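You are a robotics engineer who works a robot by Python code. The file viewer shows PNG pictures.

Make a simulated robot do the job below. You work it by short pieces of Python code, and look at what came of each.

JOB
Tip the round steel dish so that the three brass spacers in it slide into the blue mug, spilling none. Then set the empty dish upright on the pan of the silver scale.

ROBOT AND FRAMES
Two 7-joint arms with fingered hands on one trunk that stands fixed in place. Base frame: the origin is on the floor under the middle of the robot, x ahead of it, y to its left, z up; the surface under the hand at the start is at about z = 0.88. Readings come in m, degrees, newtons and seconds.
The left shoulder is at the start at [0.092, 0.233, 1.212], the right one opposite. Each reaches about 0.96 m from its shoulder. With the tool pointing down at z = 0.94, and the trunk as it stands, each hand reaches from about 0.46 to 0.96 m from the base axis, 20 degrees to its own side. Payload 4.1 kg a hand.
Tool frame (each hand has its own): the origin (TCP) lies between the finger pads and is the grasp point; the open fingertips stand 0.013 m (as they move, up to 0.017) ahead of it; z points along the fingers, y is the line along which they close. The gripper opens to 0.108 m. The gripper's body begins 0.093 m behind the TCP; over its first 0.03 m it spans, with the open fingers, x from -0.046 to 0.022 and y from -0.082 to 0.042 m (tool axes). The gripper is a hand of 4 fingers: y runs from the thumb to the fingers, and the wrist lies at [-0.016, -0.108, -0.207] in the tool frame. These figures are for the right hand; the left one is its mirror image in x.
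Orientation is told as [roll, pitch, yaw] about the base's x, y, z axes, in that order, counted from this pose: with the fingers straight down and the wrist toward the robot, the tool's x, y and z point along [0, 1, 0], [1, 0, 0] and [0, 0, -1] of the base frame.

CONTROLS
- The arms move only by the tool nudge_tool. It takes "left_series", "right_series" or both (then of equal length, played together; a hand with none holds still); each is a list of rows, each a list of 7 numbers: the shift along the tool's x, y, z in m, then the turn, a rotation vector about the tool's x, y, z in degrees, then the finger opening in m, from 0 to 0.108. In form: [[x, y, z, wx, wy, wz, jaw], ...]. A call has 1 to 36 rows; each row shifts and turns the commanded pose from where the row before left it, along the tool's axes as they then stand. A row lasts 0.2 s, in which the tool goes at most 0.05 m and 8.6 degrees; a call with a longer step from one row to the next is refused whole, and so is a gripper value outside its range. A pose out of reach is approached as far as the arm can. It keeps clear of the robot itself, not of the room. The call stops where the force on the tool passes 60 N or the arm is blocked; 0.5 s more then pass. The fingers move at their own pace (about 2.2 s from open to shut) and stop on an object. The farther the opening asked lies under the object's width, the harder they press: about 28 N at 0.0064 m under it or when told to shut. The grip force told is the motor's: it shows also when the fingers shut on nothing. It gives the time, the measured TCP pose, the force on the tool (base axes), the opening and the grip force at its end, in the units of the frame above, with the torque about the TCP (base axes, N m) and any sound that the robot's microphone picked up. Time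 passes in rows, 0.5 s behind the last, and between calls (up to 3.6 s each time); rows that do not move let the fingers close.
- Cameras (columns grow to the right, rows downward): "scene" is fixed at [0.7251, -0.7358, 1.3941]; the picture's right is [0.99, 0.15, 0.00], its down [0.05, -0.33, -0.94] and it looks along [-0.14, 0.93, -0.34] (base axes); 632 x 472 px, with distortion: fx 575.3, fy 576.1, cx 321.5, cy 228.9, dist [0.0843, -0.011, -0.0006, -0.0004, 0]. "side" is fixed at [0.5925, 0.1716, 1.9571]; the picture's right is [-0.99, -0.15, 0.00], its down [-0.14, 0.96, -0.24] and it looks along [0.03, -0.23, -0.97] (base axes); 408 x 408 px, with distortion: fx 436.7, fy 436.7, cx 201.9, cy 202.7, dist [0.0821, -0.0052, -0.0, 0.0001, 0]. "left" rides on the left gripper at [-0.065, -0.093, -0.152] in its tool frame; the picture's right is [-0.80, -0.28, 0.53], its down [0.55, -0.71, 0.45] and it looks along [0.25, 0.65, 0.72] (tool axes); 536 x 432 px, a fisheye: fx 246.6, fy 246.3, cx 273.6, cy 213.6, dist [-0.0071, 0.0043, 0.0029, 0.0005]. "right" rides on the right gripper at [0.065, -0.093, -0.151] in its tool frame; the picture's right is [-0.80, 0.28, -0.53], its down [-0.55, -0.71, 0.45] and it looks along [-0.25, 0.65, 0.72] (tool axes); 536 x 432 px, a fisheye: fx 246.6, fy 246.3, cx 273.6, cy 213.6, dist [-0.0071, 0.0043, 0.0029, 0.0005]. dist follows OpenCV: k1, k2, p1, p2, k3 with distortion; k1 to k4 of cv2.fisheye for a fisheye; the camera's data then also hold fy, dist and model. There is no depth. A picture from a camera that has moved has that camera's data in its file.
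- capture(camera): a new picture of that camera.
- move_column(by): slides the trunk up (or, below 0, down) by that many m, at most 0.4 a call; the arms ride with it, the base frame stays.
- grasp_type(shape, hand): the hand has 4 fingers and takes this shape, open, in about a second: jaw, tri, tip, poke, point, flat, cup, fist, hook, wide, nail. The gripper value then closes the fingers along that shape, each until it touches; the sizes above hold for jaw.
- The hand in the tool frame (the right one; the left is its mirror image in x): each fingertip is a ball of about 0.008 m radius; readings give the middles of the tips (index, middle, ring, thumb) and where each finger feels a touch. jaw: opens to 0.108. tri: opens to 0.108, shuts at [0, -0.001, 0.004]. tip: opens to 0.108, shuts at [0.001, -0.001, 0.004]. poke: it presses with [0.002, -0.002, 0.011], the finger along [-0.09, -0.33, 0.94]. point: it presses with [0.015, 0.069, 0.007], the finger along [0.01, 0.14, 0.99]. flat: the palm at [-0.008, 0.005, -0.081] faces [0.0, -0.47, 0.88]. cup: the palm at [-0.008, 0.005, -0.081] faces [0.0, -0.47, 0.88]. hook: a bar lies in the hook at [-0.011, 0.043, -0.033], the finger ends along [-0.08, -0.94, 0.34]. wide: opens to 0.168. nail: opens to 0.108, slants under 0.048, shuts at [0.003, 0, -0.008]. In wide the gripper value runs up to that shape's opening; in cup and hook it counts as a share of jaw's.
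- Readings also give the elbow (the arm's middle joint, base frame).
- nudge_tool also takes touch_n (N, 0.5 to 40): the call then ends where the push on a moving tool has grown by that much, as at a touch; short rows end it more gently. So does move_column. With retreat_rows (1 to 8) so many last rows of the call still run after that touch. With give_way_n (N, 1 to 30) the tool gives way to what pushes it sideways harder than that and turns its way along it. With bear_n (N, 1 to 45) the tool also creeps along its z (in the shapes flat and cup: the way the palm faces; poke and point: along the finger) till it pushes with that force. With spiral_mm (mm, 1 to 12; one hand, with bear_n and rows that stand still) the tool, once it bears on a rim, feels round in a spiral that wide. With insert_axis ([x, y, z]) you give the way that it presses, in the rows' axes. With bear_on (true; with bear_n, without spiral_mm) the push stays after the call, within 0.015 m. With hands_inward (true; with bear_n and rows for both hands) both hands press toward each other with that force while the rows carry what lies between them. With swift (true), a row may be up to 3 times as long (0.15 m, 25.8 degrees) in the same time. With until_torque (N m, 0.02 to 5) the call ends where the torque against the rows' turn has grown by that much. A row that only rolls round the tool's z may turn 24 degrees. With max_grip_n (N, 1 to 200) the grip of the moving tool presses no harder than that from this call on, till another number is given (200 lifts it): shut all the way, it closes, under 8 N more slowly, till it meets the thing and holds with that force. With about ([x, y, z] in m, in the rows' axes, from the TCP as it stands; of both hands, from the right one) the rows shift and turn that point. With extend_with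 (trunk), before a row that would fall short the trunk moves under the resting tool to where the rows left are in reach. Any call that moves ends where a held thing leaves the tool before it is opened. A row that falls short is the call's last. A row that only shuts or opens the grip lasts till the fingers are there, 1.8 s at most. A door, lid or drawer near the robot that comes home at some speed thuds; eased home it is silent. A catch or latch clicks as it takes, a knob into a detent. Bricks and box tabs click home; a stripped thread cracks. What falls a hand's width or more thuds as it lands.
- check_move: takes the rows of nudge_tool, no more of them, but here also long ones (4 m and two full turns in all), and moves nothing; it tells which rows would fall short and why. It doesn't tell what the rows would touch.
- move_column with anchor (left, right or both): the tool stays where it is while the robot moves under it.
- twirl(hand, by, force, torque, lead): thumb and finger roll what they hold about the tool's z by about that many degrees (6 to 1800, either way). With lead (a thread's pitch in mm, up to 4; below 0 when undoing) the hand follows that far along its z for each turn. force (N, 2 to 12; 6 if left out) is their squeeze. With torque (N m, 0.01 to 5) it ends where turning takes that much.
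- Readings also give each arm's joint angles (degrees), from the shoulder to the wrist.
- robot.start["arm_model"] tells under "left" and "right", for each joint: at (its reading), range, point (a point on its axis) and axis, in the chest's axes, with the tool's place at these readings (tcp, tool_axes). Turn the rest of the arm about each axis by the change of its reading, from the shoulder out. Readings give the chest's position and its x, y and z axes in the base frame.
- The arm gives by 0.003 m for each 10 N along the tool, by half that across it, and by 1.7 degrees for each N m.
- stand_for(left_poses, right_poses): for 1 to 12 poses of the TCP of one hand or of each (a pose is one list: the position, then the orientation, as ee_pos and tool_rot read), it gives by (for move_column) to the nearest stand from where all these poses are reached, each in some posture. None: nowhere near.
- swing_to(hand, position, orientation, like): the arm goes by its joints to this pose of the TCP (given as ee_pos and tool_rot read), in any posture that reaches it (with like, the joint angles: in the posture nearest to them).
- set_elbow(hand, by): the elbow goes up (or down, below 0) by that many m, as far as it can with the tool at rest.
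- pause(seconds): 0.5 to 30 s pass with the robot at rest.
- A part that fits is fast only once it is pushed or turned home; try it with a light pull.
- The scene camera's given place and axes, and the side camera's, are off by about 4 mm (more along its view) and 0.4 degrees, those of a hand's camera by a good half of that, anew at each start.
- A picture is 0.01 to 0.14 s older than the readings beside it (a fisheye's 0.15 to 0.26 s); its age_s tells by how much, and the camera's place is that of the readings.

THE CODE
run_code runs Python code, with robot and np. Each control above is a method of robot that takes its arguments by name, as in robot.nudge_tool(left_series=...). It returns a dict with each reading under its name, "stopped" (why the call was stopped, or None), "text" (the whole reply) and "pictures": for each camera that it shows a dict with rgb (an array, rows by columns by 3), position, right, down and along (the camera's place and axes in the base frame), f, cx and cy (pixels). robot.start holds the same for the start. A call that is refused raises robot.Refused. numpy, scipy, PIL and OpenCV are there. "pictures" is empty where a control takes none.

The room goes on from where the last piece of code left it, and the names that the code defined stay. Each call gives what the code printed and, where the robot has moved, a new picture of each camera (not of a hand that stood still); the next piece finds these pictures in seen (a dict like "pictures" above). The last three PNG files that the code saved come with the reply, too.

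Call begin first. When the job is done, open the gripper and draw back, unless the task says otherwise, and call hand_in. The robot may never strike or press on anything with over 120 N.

Request:
begin()

```text
The code runs in /workdir/runs/start0.
clock: 0.0
left_ee_pos: [0.4843, 0.2871, 1.3219]
left_tool_rot: [0.0, 0.0, 0.0]
left_contact_force: [-0.3, -0.3, 0.2]
left_ft_torque: [-0.05, -0.01, -0.02]
left_width: 0.1077
left_grip_force: 0.1
left_shape: jaw
left_fingertips: [[-0.0085, 0.0606, 0.0041], [0.0106, 0.0606, 0.004], [0.0281, 0.0621, 0.0], [0.0067, -0.0609, 0.0015]]
left_joint angles: [84.6, 78.4, -24.5, 105.6, -91.2, 111.4, -134.8]
left_elbow: [0.29, 0.5451, 1.3179]
right_ee_pos: [0.5006, -0.1416, 1.3205]
right_tool_rot: [0.0, 0.1, 0.1]
right_contact_force: [-0.7, 0.2, 0.3]
right_ft_torque: [-0.02, -0.03, 0.01]
right_width: 0.1077
right_grip_force: 0.1
right_shape: jaw
right_fingertips: [[0.0095, 0.0616, 0.0042], [-0.0098, 0.0621, 0.004], [-0.0279, 0.0622, -0.0003], [-0.0064, -0.0614, 0.0029]]
right_joint angles: [115.9, 69.2, -64.5, 104.8, -85.0, 96.3, -117.1]
right_elbow: [0.3196, -0.4633, 1.4286]
trunk travel left (down, up): [-0.7, 0.24]
chest position: [0.0038, 0.0014, 1.1929]
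chest axes: [[1.0, -0.0002, -0.0035], [0.0002, 1.0, -0.0006], [0.0035, 0.0006, 1.0]]
at 0 s; pictures: scene, right, left, side
```

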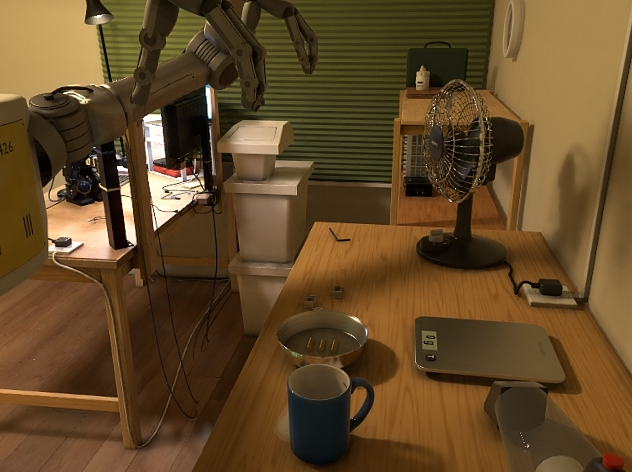

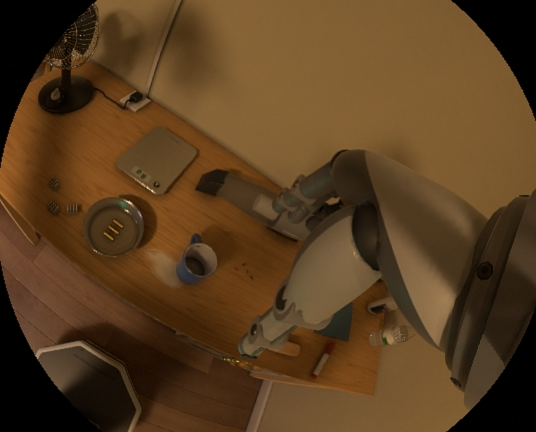

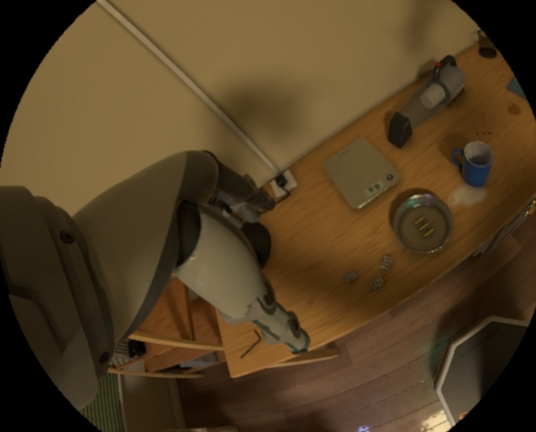

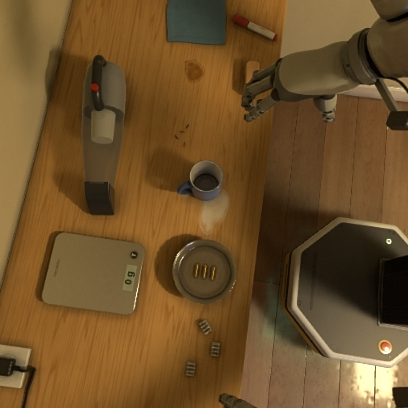

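```python
import cv2, json
from PIL import Image
print(robot.start.keys())
for k,p in robot.start['pictures'].items():
    print(k,{a:(b if a!='rgb' else b.shape) for a,b in p.items()})
print(json.dumps(robot.start['arm_model'],default=str))
def crop(p,box,s,name):
    im=Image.fromarray(p['rgb']).crop(box); im=im.resize((im.width*s,im.height*s),Image.BICUBIC); im.save(name)
P=robot.start['pictures']
crop(P['scene'],(250,270,410,472),5,'a.png')
crop(P['side'],(130,140,280,390),4,'b.png')
crop(P['right'],(60,160,260,310),5,'c.png')
```

```text
dict_keys(['stopped', 'text', 'clock', 'left_ee_pos', 'left_tool_rot', 'left_contact_force', 'left_ft_torque', 'left_width', 'left_grip_force', 'left_shape', 'left_fingertips', 'left_joint angles', 'left_elbow', 'right_ee_pos', 'right_tool_rot', 'right_contact_force', 'right_ft_torque', 'right_width', 'right_grip_force', 'right_shape', 'right_fingertips', 'right_joint angles', 'right_elbow', 'trunk travel left (down, up)', 'chest position', 'chest axes', 'pictures', 'arm_model'])
scene {'position': array([ 0.7251, -0.7358,  1.3941]), 'right': array([0.9893, 0.1456, 0.    ]), 'down': array([ 0.0488, -0.3318, -0.9421]), 'along': array([-0.1372,  0.932 , -0.3354]), 'f': 575.3, 'cx': 321.5, 'cy': 228.9, 'fy': 576.1, 'dist': array([ 0.0843, -0.011 , -0.0006, -0.0004,  0.    ]), 'model': 'radial', 'age_s': 0.045, 'rgb': (472, 632, 3)}
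right {'position': array([ 0.4063, -0.0763,  1.4738]), 'right': array([ 0.283 , -0.797 ,  0.5335]), 'down': array([-0.7072, -0.5491, -0.4453]), 'along': array([ 0.6479, -0.2513, -0.7191]), 'f': 246.6, 'cx': 273.6, 'cy': 213.6, 'fy': 246.3, 'dist': array([-0.0071,  0.0043,  0.0029,  0.0005]), 'model': 'fisheye', 'age_s': 0.227, 'rgb': (432, 536, 3)}
left {'position': array([0.3905, 0.2209, 1.4742]), 'right': array([-0.2836, -0.7978, -0.5321]), 'down': array([-0.7051,  0.5496, -0.4481]), 'along': array([ 0.6499,  0.2481, -0.7184]), 'f': 246.6, 'cx': 273.6, 'cy': 213.6, 'fy': 246.3, 'dist': array([-0.0071,  0.0043,  0.0029,  0.0005]), 'model': 'fisheye', 'age_s': 0.238, 'rgb': (432, 536, 3)}
side {'position': array([0.5925, 0.1716, 1.9571]), 'right': array([-0.9891, -0.1472,  0.    ]), 'down': array([-0.143 ,  0.9609, -0.2372]), 'along': array([ 0.0349, -0.2346, -0.9715]), 'f': 436.7, 'cx': 201.9, 'cy': 202.7, 'fy': 436.7, 'dist': array([ 0.0821, -0.0052, -0.    ,  0.0001,  0.    ]), 'model': 'radial', 'age_s': 0.051, 'rgb': (408, 408, 3)}
{"left": {"at": [84.58, 78.41, -24.48, 105.65, -91.24, 111.44, -134.76], "range": [[-66.0, 170.0], [-23.0, 147.0], [-147.0, 147.0], [2.0, 144.0], [-164.0, 164.0], [-115.0, 115.0], [-172.0, 172.0]], "point": [[0.0658, 0.165, 0.0006], [0.0874, 0.2328, 0.0196], [0.1424, 0.3305, 0.0446], [0.2846, 0.5443, 0.1274], [0.3345, 0.4965, 0.2132], [0.365, 0.3021, 0.3395], [0.3983, 0.3021, 0.2958]], "axis": [[0.001, -0.9552, -0.2961], [0.0911, -0.2947, 0.9512], [-0.4785, -0.8507, -0.2178], [0.7571, -0.274, -0.593], [-0.2993, 0.6614, -0.6877], [0.5642, 0.7039, 0.4315], [-0.6069, -0.0007, 0.7948]], "slides": [false, false, false, false, false, false, false], "tcp": [0.4745, 0.2861, 0.1332], "tool_axes": [[-0.0002, 1.0, 0.0008], [1.0, 0.0002, 0.0063], [0.0063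, 0.0008, -1.0]]}, "right": {"at": [115.88, 69.16, -64.46, 104.81, -85.01, 96.31, -117.09], "range": [[-66.0, 170.0], [-23.0, 147.0], [-147.0, 147.0], [2.0, 144.0], [-164.0, 164.0], [-115.0, 115.0], [-172.0, 172.0]], "point": [[0.0658, -0.1663, 0.0004], [0.0853, -0.2307, 0.0303], [0.1487, -0.308, 0.0867], [0.311, -0.4653, 0.2343], [0.3625, -0.3864, 0.2916], [0.3822, -0.1581, 0.3378], [0.4156, -0.1581, 0.2941]], "axis": [[-0.001, -0.9555, 0.295], [0.4395, -0.2654, -0.8582], [0.5526, -0.6734, 0.4912], [-0.7019, -0.0581, 0.7099], [0.2933, 0.8846, 0.3624], [-0.7077, 0.4558, -0.5398], [0.6066, 0.0003, -0.795]], "slides": [false, false, false, false, false, false, false], "tcp": [0.4917, -0.1418, 0.1315], "tool_axes": [[0.0003, 1.0, 0.0005], [1.0, -0.0003, 0.006], [0.006, 0.0006, -1.0]]}}
at 0 s; pictures: a.png, b.png, c.png
```

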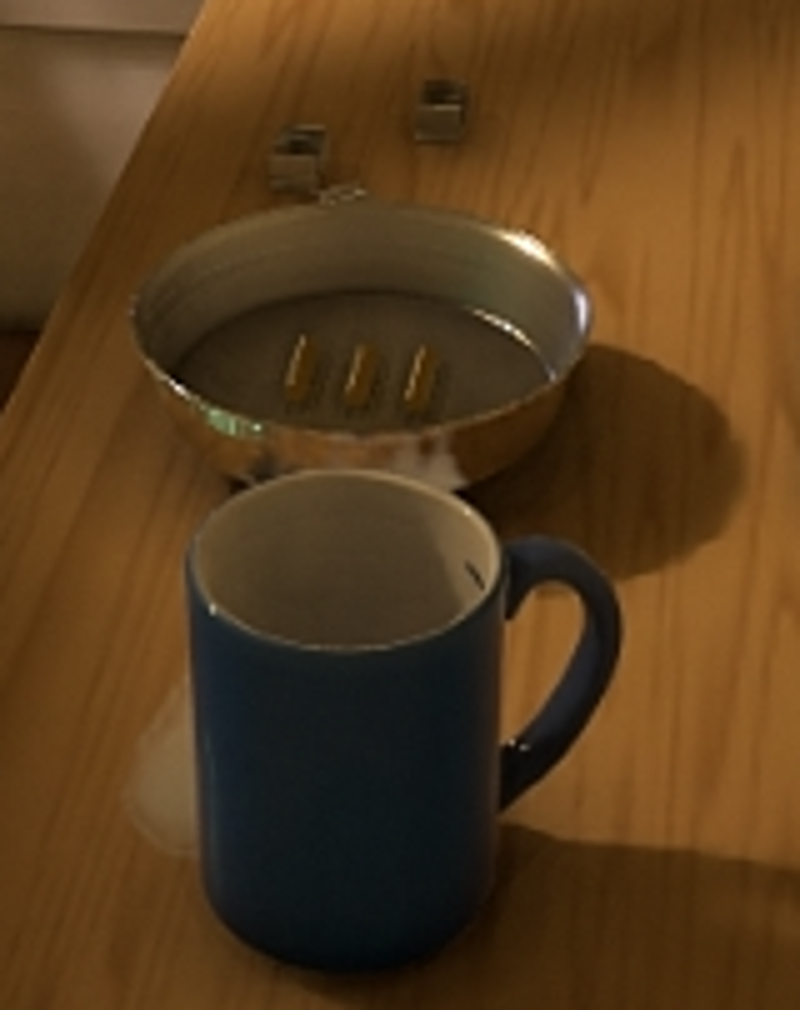

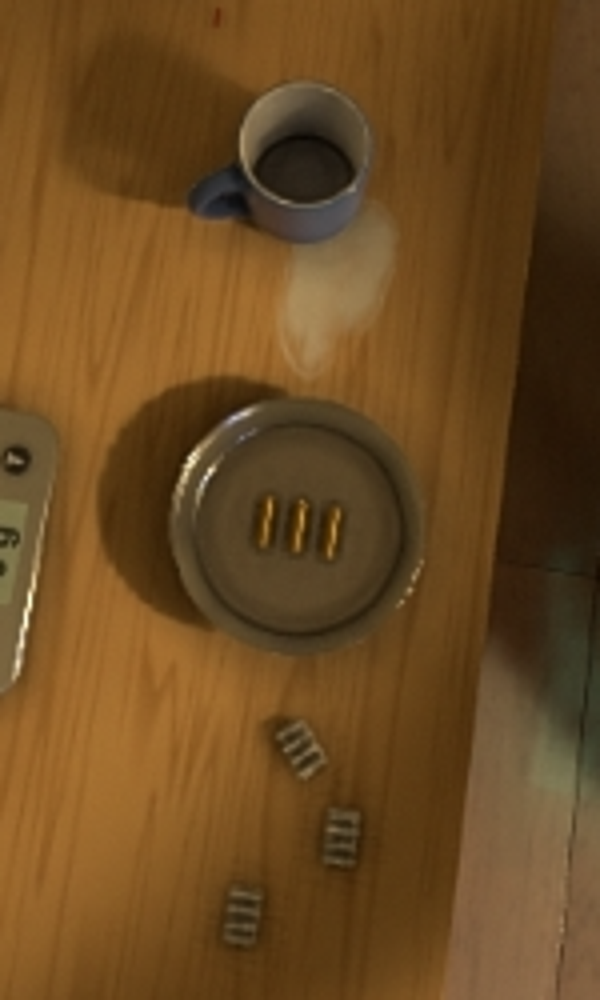

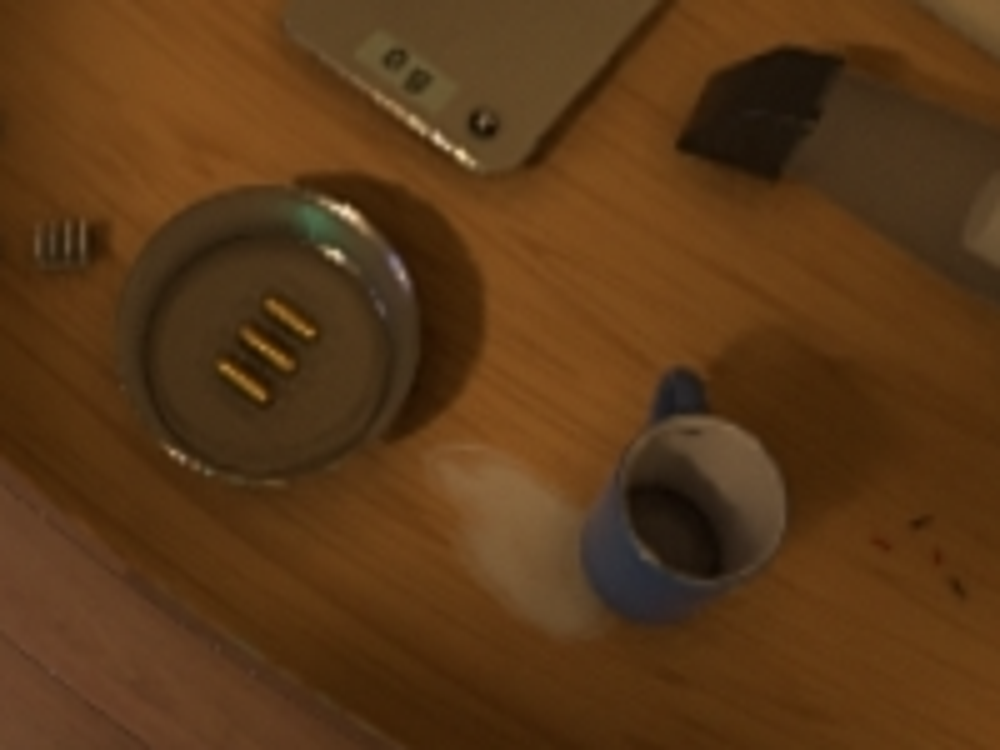

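```python
from scipy.optimize import least_squares
from scipy.spatial.transform import Rotation as Rot
from PIL import ImageDraw
def KK(p): return np.array([[p['f'],0,p['cx']],[0,p['fy'],p['cy']],[0,0,1.]])
def RR(p): return np.array([p['right'],p['down'],p['along']])
def proj(p,X):
    X=np.atleast_2d(np.array(X,float)); c=(X-p['position'])@RR(p).T
    if p['model']=='fisheye':
        r=np.hypot(c[:,0],c[:,1]); th=np.arctan2(r,c[:,2]); k=p['dist']
        td=th*(1+k[0]*th**2+k[1]*th**4+k[2]*th**6+k[3]*th**8)
        return np.c_[p['f']*td*c[:,0]/r+p['cx'],p['fy']*td*c[:,1]/r+p['cy']]
    uv,_=cv2.projectPoints(c.reshape(-1,1,3),np.zeros(3),np.zeros(3),KK(p),np.array(p['dist']))
    return uv.reshape(-1,2)
def ray(p,uv):
    uv=np.array(uv,float).reshape(-1,1,2)
    if p['model']=='fisheye': n=cv2.fisheye.undistortPoints(uv,KK(p),np.array(p['dist']))
    else: n=cv2.undistortPoints(uv,KK(p),np.array(p['dist']))
    n=n.reshape(-1,2); d=np.c_[n,np.ones(len(n))]@RR(p)
    return d/np.linalg.norm(d,axis=1,keepdims=True)
def onz(p,uv,z):
    d=ray(p,uv); t=(z-p['position'][2])/d[:,2]; return p['position']+d*t[:,None]
def tri(obs):
    A=np.zeros((3,3));b=np.zeros(3)
    for p,uv in obs:
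        d=ray(p,uv)[0];M=np.eye(3)-np.outer(d,d);A+=M;b+=M@p['position']
    X=np.linalg.solve(A,b)
    return X,[np.round(proj(p,X)[0]-uv,1) for p,uv in obs]
def un(pts,box,s): return (np.array(pts,float)+0.5)/s-0.5+np.array(box[:2])
def circ(c,r,n=60,u=(1,0,0),v=(0,1,0)):
    a=np.linspace(0,2*np.pi,n); return np.array(c)+r*(np.outer(np.cos(a),u)+np.outer(np.sin(a),v))
def fitcirc(obs,x0):
    def f(x):
        out=[]
        for p,uv in obs:
            q=proj(p,circ(x[:3],x[3],1500)); out+=list(np.min(np.linalg.norm(uv[:,None]-q[None],axis=2),axis=1))
        return out
    r=least_squares(f,x0,x_scale=0.01,diff_step=1e-4); return r.x,np.round(r.fun,1)
np.set_printoptions(precision=4,suppress=True,linewidth=150)
A=((250,270),5);B=((130,140),4);C=((60,160),5)
dish=[(P['scene'],un([(131,315),(592,315),(360,202),(360,432),(220,415),(500,408),(220,228),(520,232)],*A)),
(P['side'],un([(170,525),(424,525),(297,398),(297,654),(207,436),(388,616)],*B)),
(P['right'],un([(118,345),(420,320),(265,184),(265,485),(170,455),(370,222)],*C))]
mug=[(P['scene'],un([(188,560),(503,555),(345,470),(345,650),(212,610)],*A)),
(P['side'],un([(238,143),(372,143),(305,81),(305,207)],*B)),
(P['right'],un([(616,490),(787,505),(700,416),(700,582)],*C))]
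print(fitcirc(dish,[.6,0.05,.91,.07])); print(fitcirc(mug,[.6,-0.15,.98,.04]))
for o in dish: print('d',fitcirc([o],[.6,0.05,.91,.07])[0])
for a,b,c in [((300,368),(331,532),(243,382)),((360,373),(299,527),(267,349)),((420,378),(266,522),(291,317))]:
    print(tri([(P['scene'],un(a,*A)),(P['side'],un(b,*B)),(P['right'],un(c,*C))]))
crop(P['scene'],(400,300,580,400),5,'a.png')
crop(P['side'],(30,220,160,330),6,'b.png')
crop(P['left'],(310,120,510,300),5,'c.png')
```

```text
(array([0.6009, 0.084 , 0.9211, 0.0751]), array([2.7, 2.4, 0.2, 1.2, 0.7, 0.2, 0.9, 1.6, 0.3, 0.3, 0.1, 1. , 0.1, 0.6, 0.5, 0.4, 2. , 2.9, 3.4, 1.7]))
(array([ 0.6303, -0.1304,  0.9762,  0.0387]), array([1.5, 2.1, 0.3, 0.6, 1.1, 0.7, 1.2, 0.4, 0.4, 1.2, 0. , 3.1, 3. ]))
d [ 0.6561 -0.2655  1.1234  0.0428]
d [0.5976 0.1173 1.3237 0.0455]
d [0.6512 0.1275 0.7564 0.0982]
(array([0.5796, 0.0833, 0.896 ]), [array([-3.1,  1.5]), array([0.3, 0.3]), array([ 0.8, -2.4])])
(array([0.5997, 0.0833, 0.8961]), [array([-3. ,  1.3]), array([-0. ,  0.3]), array([ 0.8, -2. ])])
(array([0.62  , 0.0832, 0.8962]), [array([-2.8,  1.3]), array([-0.1,  0.3]), array([ 0.7, -1.8])])
at 0 s; pictures: a.png, b.png, c.png
```

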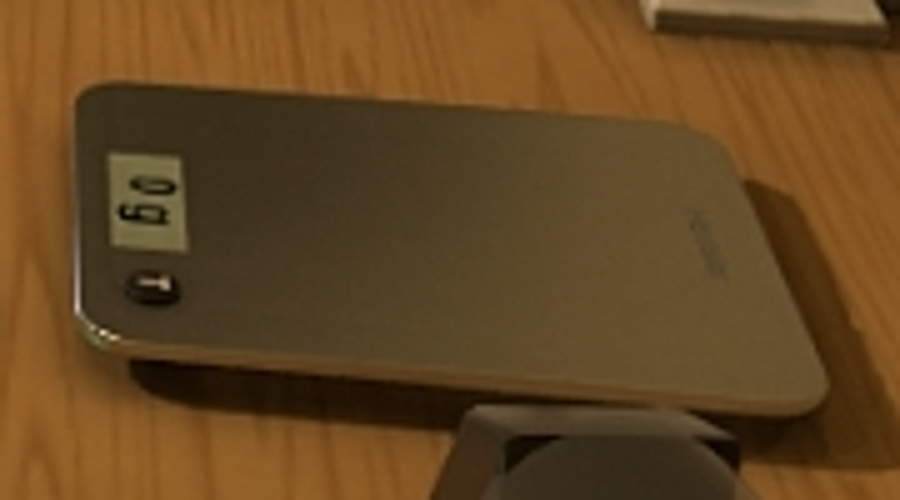

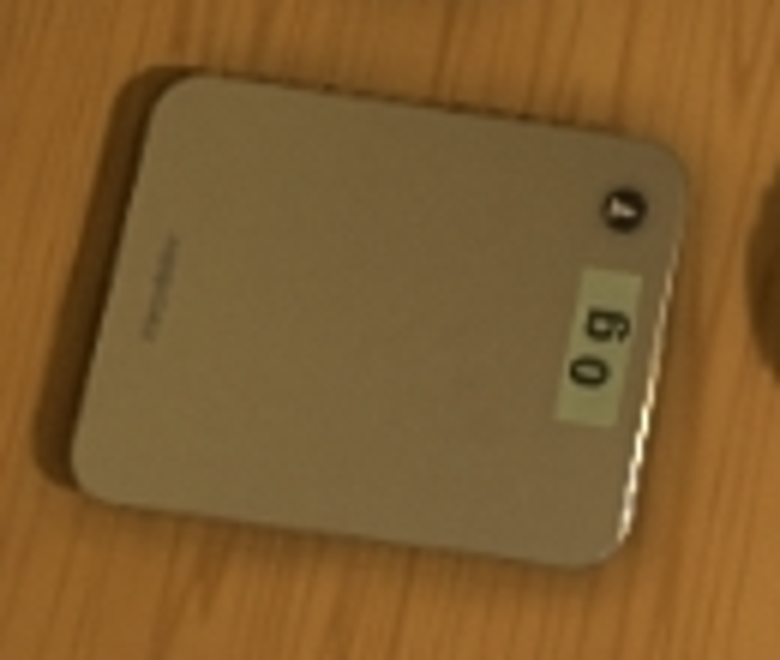

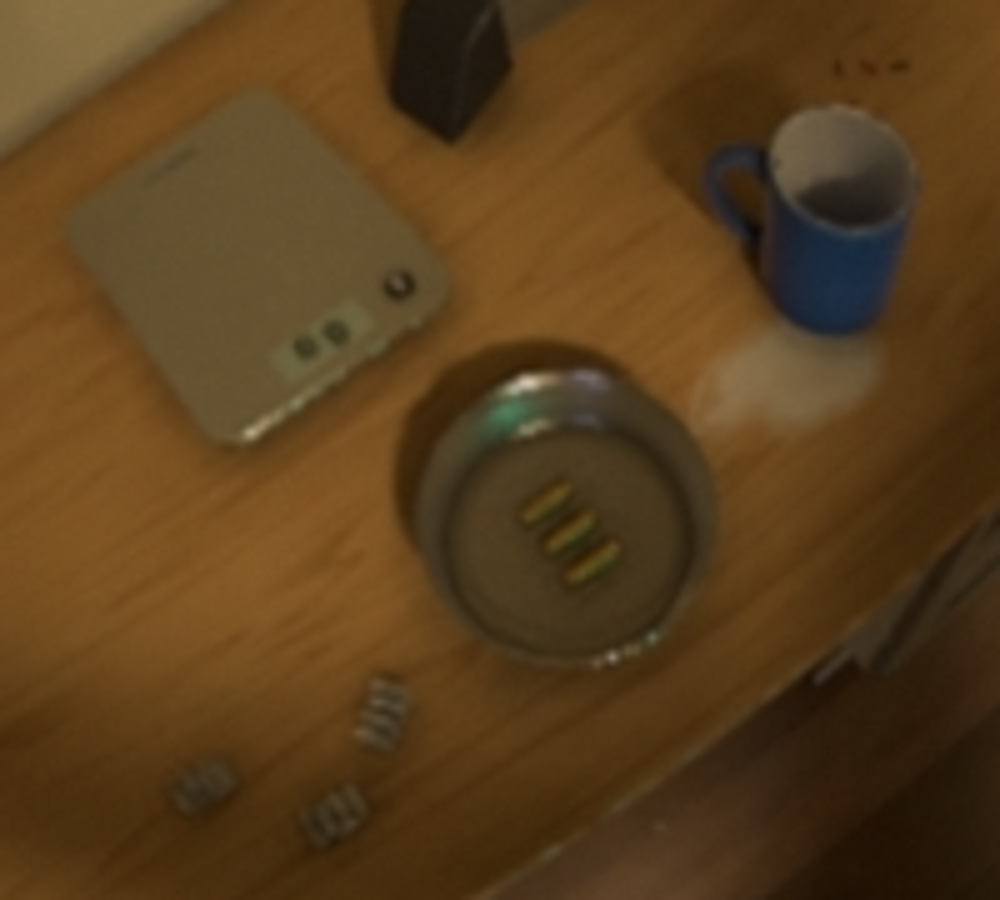

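```python
R0=np.array([[0,1,0],[1,0,0],[0,0,-1.]]).T
def Rof(rpy): return Rot.from_euler('xyz',rpy,degrees=True).as_matrix()@R0
def rpyof(R): return Rot.from_matrix(R@R0.T).as_euler('xyz',degrees=True)
last=robot.start
def pose(h,r=None):
    r=r or last; return np.array(r[h+'_ee_pos'],float),Rof(r[h+'_tool_rot'])
def rows_between(p0,Ra,p1,Rb,jaw,step=0.03,ang=6,n=None,smooth=True):
    rv=Rot.from_matrix(Ra.T@Rb).as_rotvec()
    if n is None:
        k=1.5 if smooth else 1
        n=int(max(1,np.ceil(k*np.linalg.norm(p1-p0)/step),np.ceil(k*np.degrees(np.linalg.norm(rv))/ang)))
    t=np.linspace(0,1,n+1); s=3*t**2-2*t**3 if smooth else t
    return rows_of([(p0+(p1-p0)*a,Ra@Rot.from_rotvec(rv*a).as_matrix()) for a in s],jaw)
def rows_of(ps,jaw):
    out=[]
    for (a,Ra),(b,Rb) in zip(ps[:-1],ps[1:]):
        out.append([float(v) for v in list(Ra.T@(b-a))+list(Rot.from_matrix(Ra.T@Rb).as_rotvec(degrees=True))+[jaw]])
    return out
def show(r,h):
    for k in r:
        if k.startswith(h) or k in('stopped','clock') or 'sound' in k: print(' ',k,r[k])
def run(h,rows,quiet=False,**kw):
    global last
    for i in range(0,len(rows),36):
        last=robot.nudge_tool(**{h+'_series':rows[i:i+36]},**kw)
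        if last['stopped']: break
    if not quiet: print('\n'.join(l for l in last['text'].split('\n') if not l.startswith('left' if h=='right' else 'right') and not l.startswith('chest')))
    return last
def goto(h,p,R,jaw,step=0.03,ang=6,quiet=False,smooth=True,**kw):
    p0,Ra=pose(h)
    return run(h,rows_between(p0,Ra,np.array(p,float),R,jaw,step,ang,smooth=smooth),quiet,**kw)
last=robot.grasp_type(shape='wide',hand='right'); print(last['text'])
goto('right',[0.60,0.0,1.12],Rof([0,0,0]),0.168)
```

```text
clock: 0.9
left_ee_pos: [0.4844, 0.2872, 1.322]
left_tool_rot: [-0.1, 0.1, 0.0]
left_contact_force: [1.0, 0.3, 0.9]
left_ft_torque: [0.02, -0.03, -0.05]
left_width: 0.1077
left_grip_force: 0.2
left_shape: jaw
left_fingertips: [[-0.0085, 0.0606, 0.0041], [0.0106, 0.0606, 0.004], [0.0281, 0.0621, 0.0], [0.0067, -0.0609, 0.0015]]
left_joint angles: [84.6, 78.4, -24.5, 105.6, -91.2, 111.5, -134.8]
left_elbow: [0.29, 0.5451, 1.3179]
right_ee_pos: [0.5008, -0.1413, 1.32]
right_tool_rot: [-0.1, 0.1, 0.1]
right_contact_force: [0.0, 0.9, -0.3]
right_ft_torque: [0.03, 0.0, 0.03]
right_width: 0.1664
right_grip_force: 0.1
right_shape: wide
right_fingertips: [[0.01, 0.091, -0.0194], [-0.0102, 0.0888, -0.0171], [-0.0276, 0.091, -0.0218], [-0.0099, -0.0903, -0.0162]]
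right_joint angles: [115.8, 69.1, -64.5, 104.8, -85.0, 96.3, -117.1]
right_elbow: [0.3155, -0.4638, 1.4275]
trunk travel left (down, up): [-0.7, 0.24]
chest position: [0.0038, 0.0014, 1.1929]
chest axes: [[1.0, 0.0, -0.0035], [0.0, 1.0, -0.0006], [0.0035, 0.0006, 1.0]]
clock: 4.8
right_ee_pos: [0.5998, 0.0004, 1.1236]
right_tool_rot: [-0.1, 0.1, 0.1]
right_contact_force: [0.6, -0.1, -0.3]
right_ft_torque: [0.01, 0.01, 0.01]
right_width: 0.1677
right_grip_force: 0.1
right_shape: wide
right_fingertips: [[0.01, 0.091, -0.0194], [-0.0094, 0.0921, -0.019], [-0.028, 0.0914, -0.0232], [-0.0099, -0.0903, -0.0162]]
right_joint angles: [104.1, 44.3, -75.8, 98.9, -105.9, 83.0, -101.4]
right_elbow: [0.4298, -0.3432, 1.3499]
right joints allow a turn about the tool's z of: [310.0, -50.0]
trunk travel left (down, up): [-0.7, 0.24]
at 5 s; pictures: scene, right, side
```

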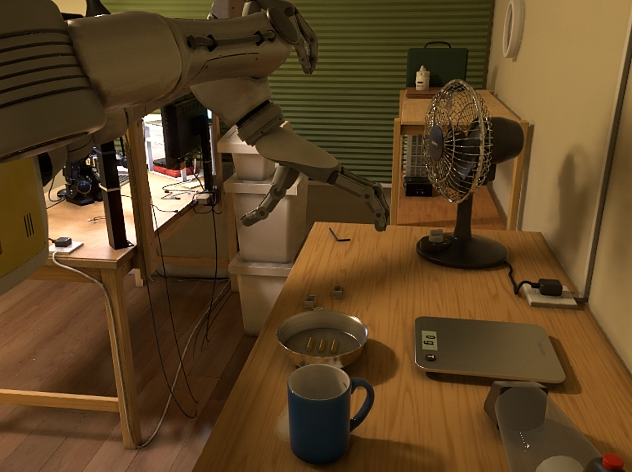

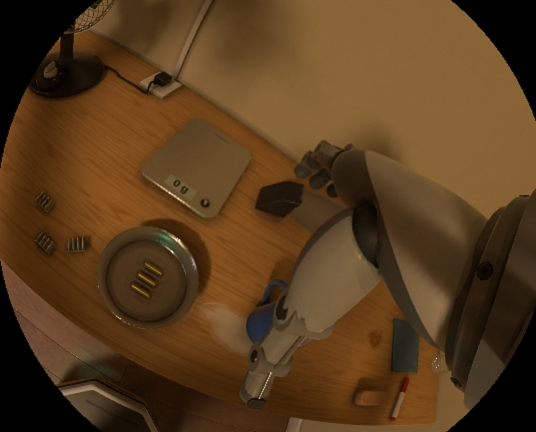

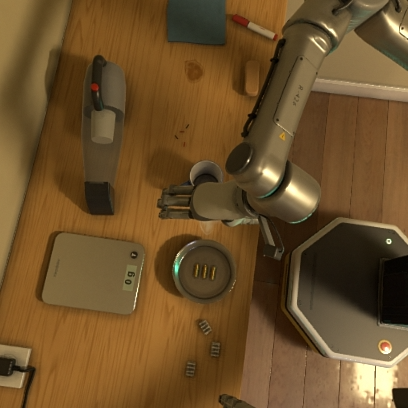

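```python
S1=dict(seen)
crop(seen['scene'],(170,60,410,250),4,'a.png')
crop(seen['right'],(85,210,215,340),7,'b.png')
crop(seen['side'],(140,120,330,280),5,'c.png')
print(seen['right']['position'])
```

```text
[0.5083 0.0662 1.2749]
at 5 s; pictures: a.png, b.png, c.png
```

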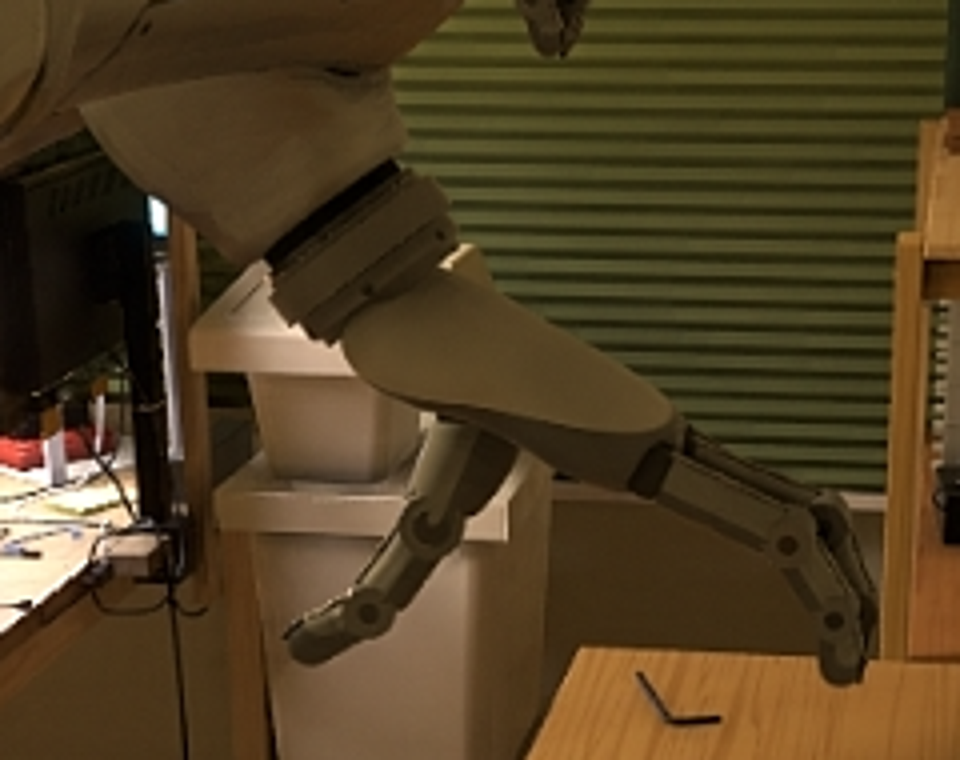

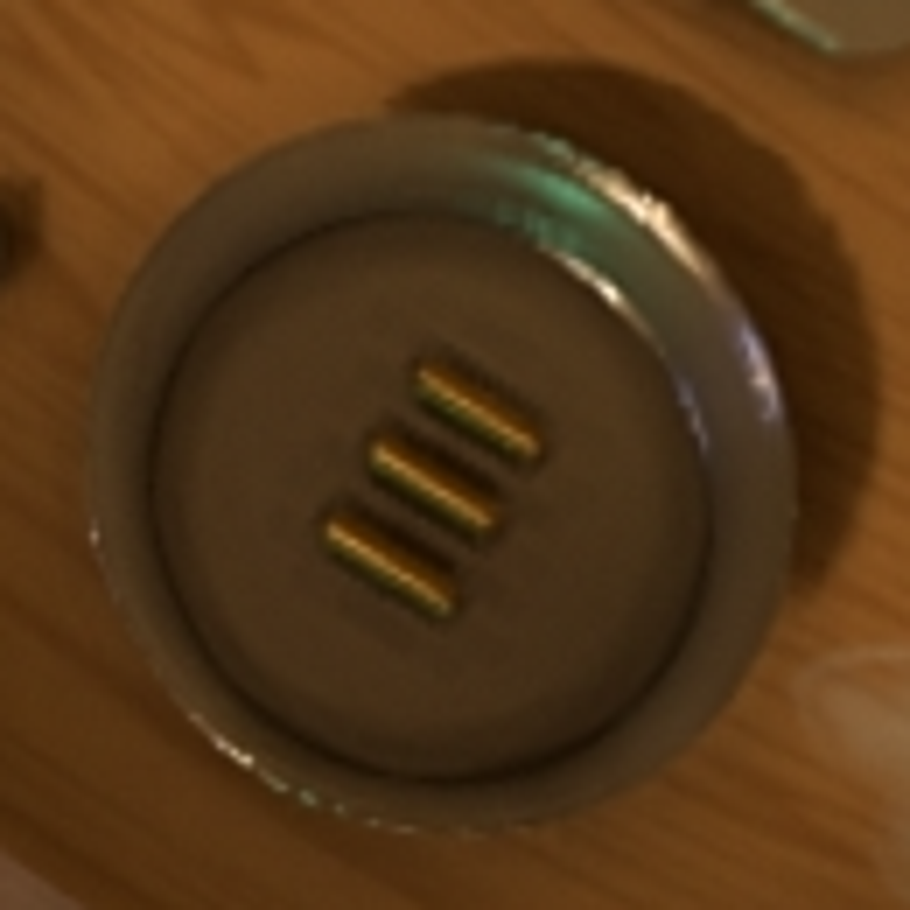

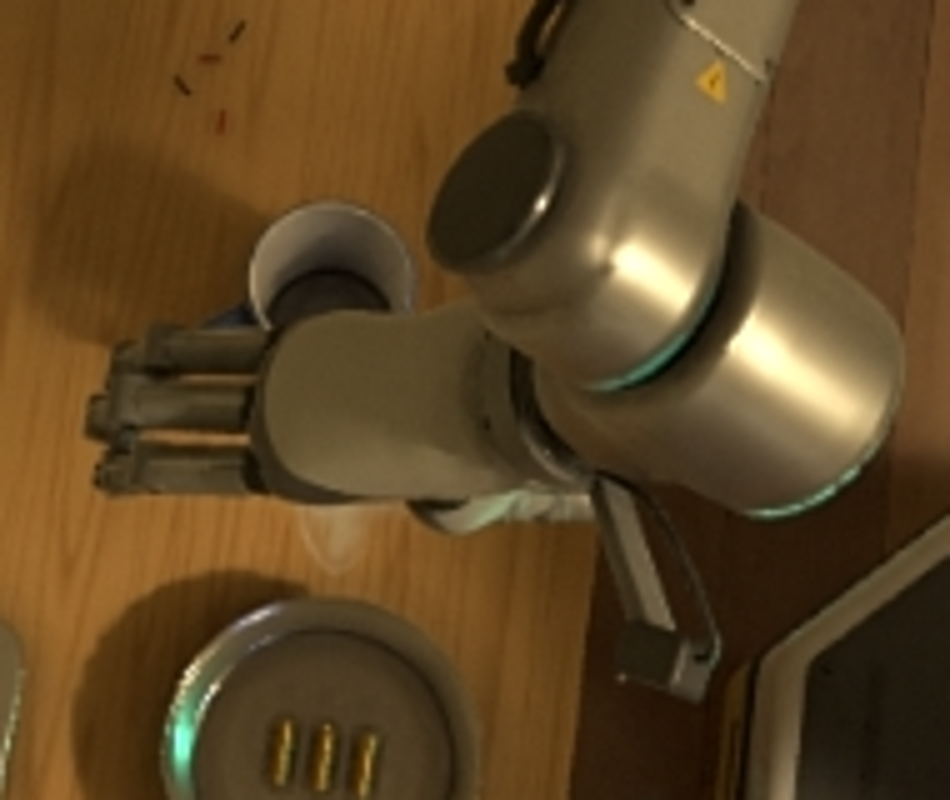

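```python
ims=[]
def snap(cam,box,s):
    p=robot.capture(camera=cam)['pictures'][cam]
    im=Image.fromarray(p['rgb']).crop(box); return im.resize((im.width*s,im.height*s),Image.BICUBIC),p
def hold(h,jaw,n=3,**kw): return run(h,[[0,0,0,0,0,0,jaw]]*n,quiet=True,**kw)
def tile(ims,name,nc=2):
    w,h=ims[0].size; W=Image.new('RGB',(w*nc,h*((len(ims)+nc-1)//nc)))
    for i,m in enumerate(ims): W.paste(m,(w*(i%nc),h*(i//nc)))
    W.save(name)
box=(230,130,400,260)
hold('right',0.148); print(last['right_fingertips']); ims.append(snap('scene',box,4)[0])
last=robot.grasp_type(shape='jaw',hand='right')
for j in (0.05,0.025,0.004):
    hold('right',j,5); print(last['right_width'],last['right_fingertips']); im,p=snap('scene',box,4); ims.append(im)
tile(ims,'a.png')
pp,R=pose('right'); print(proj(p,pp+np.array(last['right_fingertips'])@R.T))
```

```text
[[0.0091, 0.0798, -0.0101], [-0.0099, 0.0815, -0.0085], [-0.0272, 0.0826, -0.0133], [-0.0099, -0.082, -0.0088]]
0.0503 [[0.0079, 0.0323, 0.0042], [-0.0098, 0.033, 0.0044], [-0.027, 0.0338, 0.0003], [-0.0032, -0.0333, 0.0029]]
0.0251 [[0.0082, 0.0195, 0.0034], [-0.0099, 0.0199, 0.0043], [-0.027, 0.021, 0.0001], [-0.0008, -0.0212, 0.0034]]
0.0034 [[0.0081, 0.0094, 0.0034], [-0.0097, 0.0091, 0.0047], [-0.0264, 0.0102, 0.0005], [0.0019, -0.0108, 0.0028]]
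[[316.9831 232.8613]
 [314.7952 238.1419]
 [313.6679 239.5559]
 [301.9159 233.2201]]
at 14 s; pictures: scene, right, side, a.png
```

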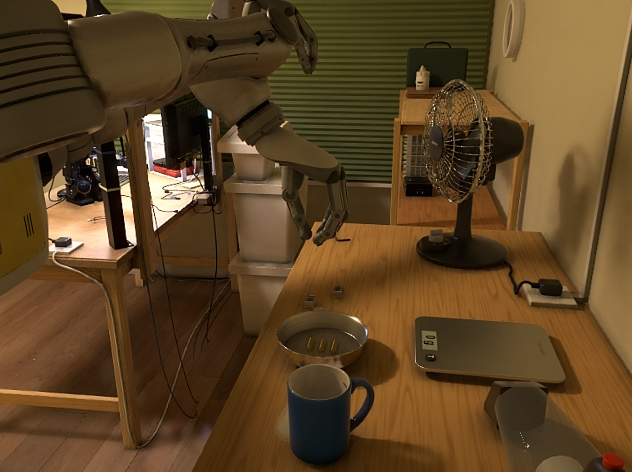

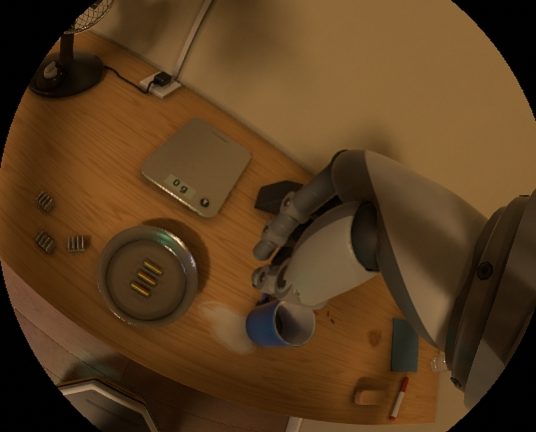

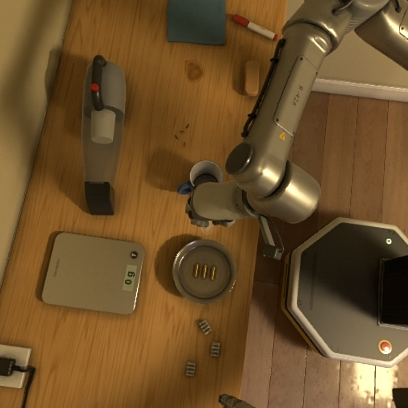

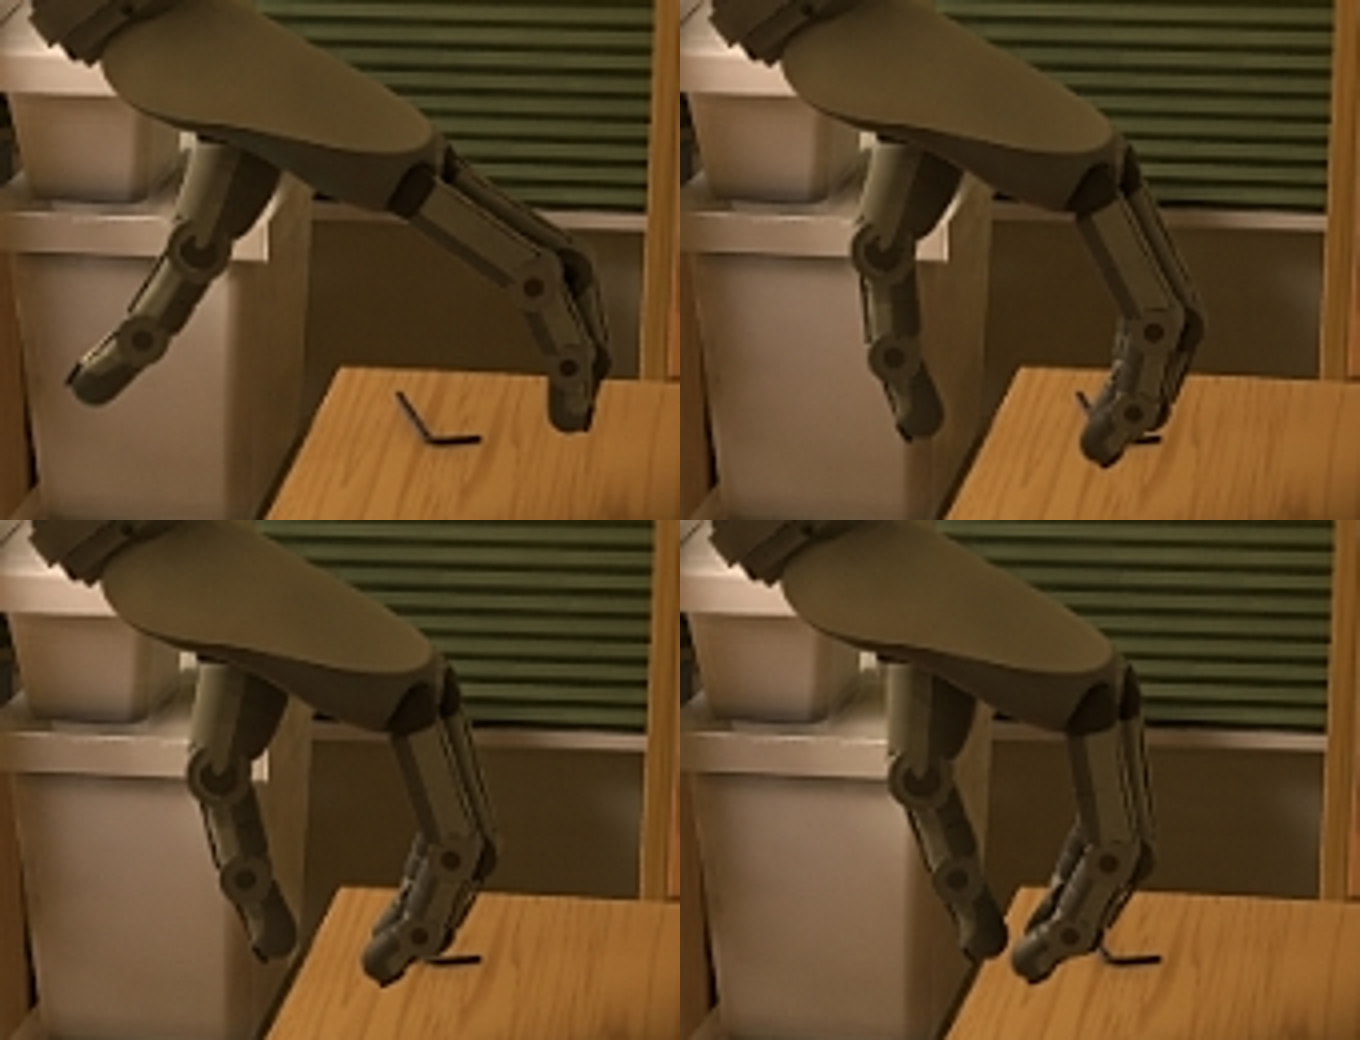

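```python
V=[]
def cap(c): return robot.capture(camera=c)['pictures'][c]
def around(p,X,half,s):
    u=np.round(proj(p,X)[0]).astype(int); box=(u[0]-half,u[1]-half,u[0]+half,u[1]+half)
    im=Image.fromarray(p['rgb']).crop(box); return im.resize((im.width*s,im.height*s),Image.BICUBIC),box
goto('right',[0.70,-0.20,1.10],Rof([0,0,0]),0.03,quiet=True); print(last['stopped'],pose('right')[0]); V.append(cap('right'))
goto('right',[0.56,-0.20,1.10],Rof([0,-10,0]),0.03,quiet=True); print(last['stopped'],pose('right')[0]); V.append(cap('right'))
goto('right',[0.53,0.0,1.05],Rof([0,-20,0]),0.03); V.append(cap('right'))
for p,n in zip(V,'abc'): crop(p,(0,100,400,432),3,n+'.png')
```

```text
None [ 0.6985 -0.2004  1.098 ]
None [ 0.5623 -0.1982  1.1001]
clock: 21.9
right_ee_pos: [0.5284, -0.0001, 1.0514]
right_tool_rot: [0.2, -19.6, -0.4]
right_contact_force: [0.8, -0.2, 0.7]
right_ft_torque: [0.0, 0.01, -0.01]
right_width: 0.0279
right_grip_force: 0.1
right_shape: jaw
right_fingertips: [[0.0081, 0.0215, 0.0037], [-0.01, 0.0218, 0.004], [-0.0272, 0.0233, 0.0001], [-0.0008, -0.0231, 0.0025]]
right_joint angles: [98.2, 38.5, -77.2, 126.6, -133.6, 99.7, -72.9]
right_elbow: [0.456, -0.3208, 1.3065]
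right joints allow a turn about the tool's z of: [270.0, -70.0]
trunk travel left (down, up): [-0.7, 0.24]
at 22 s; pictures: scene, right, side, a.png, b.png, c.png
```

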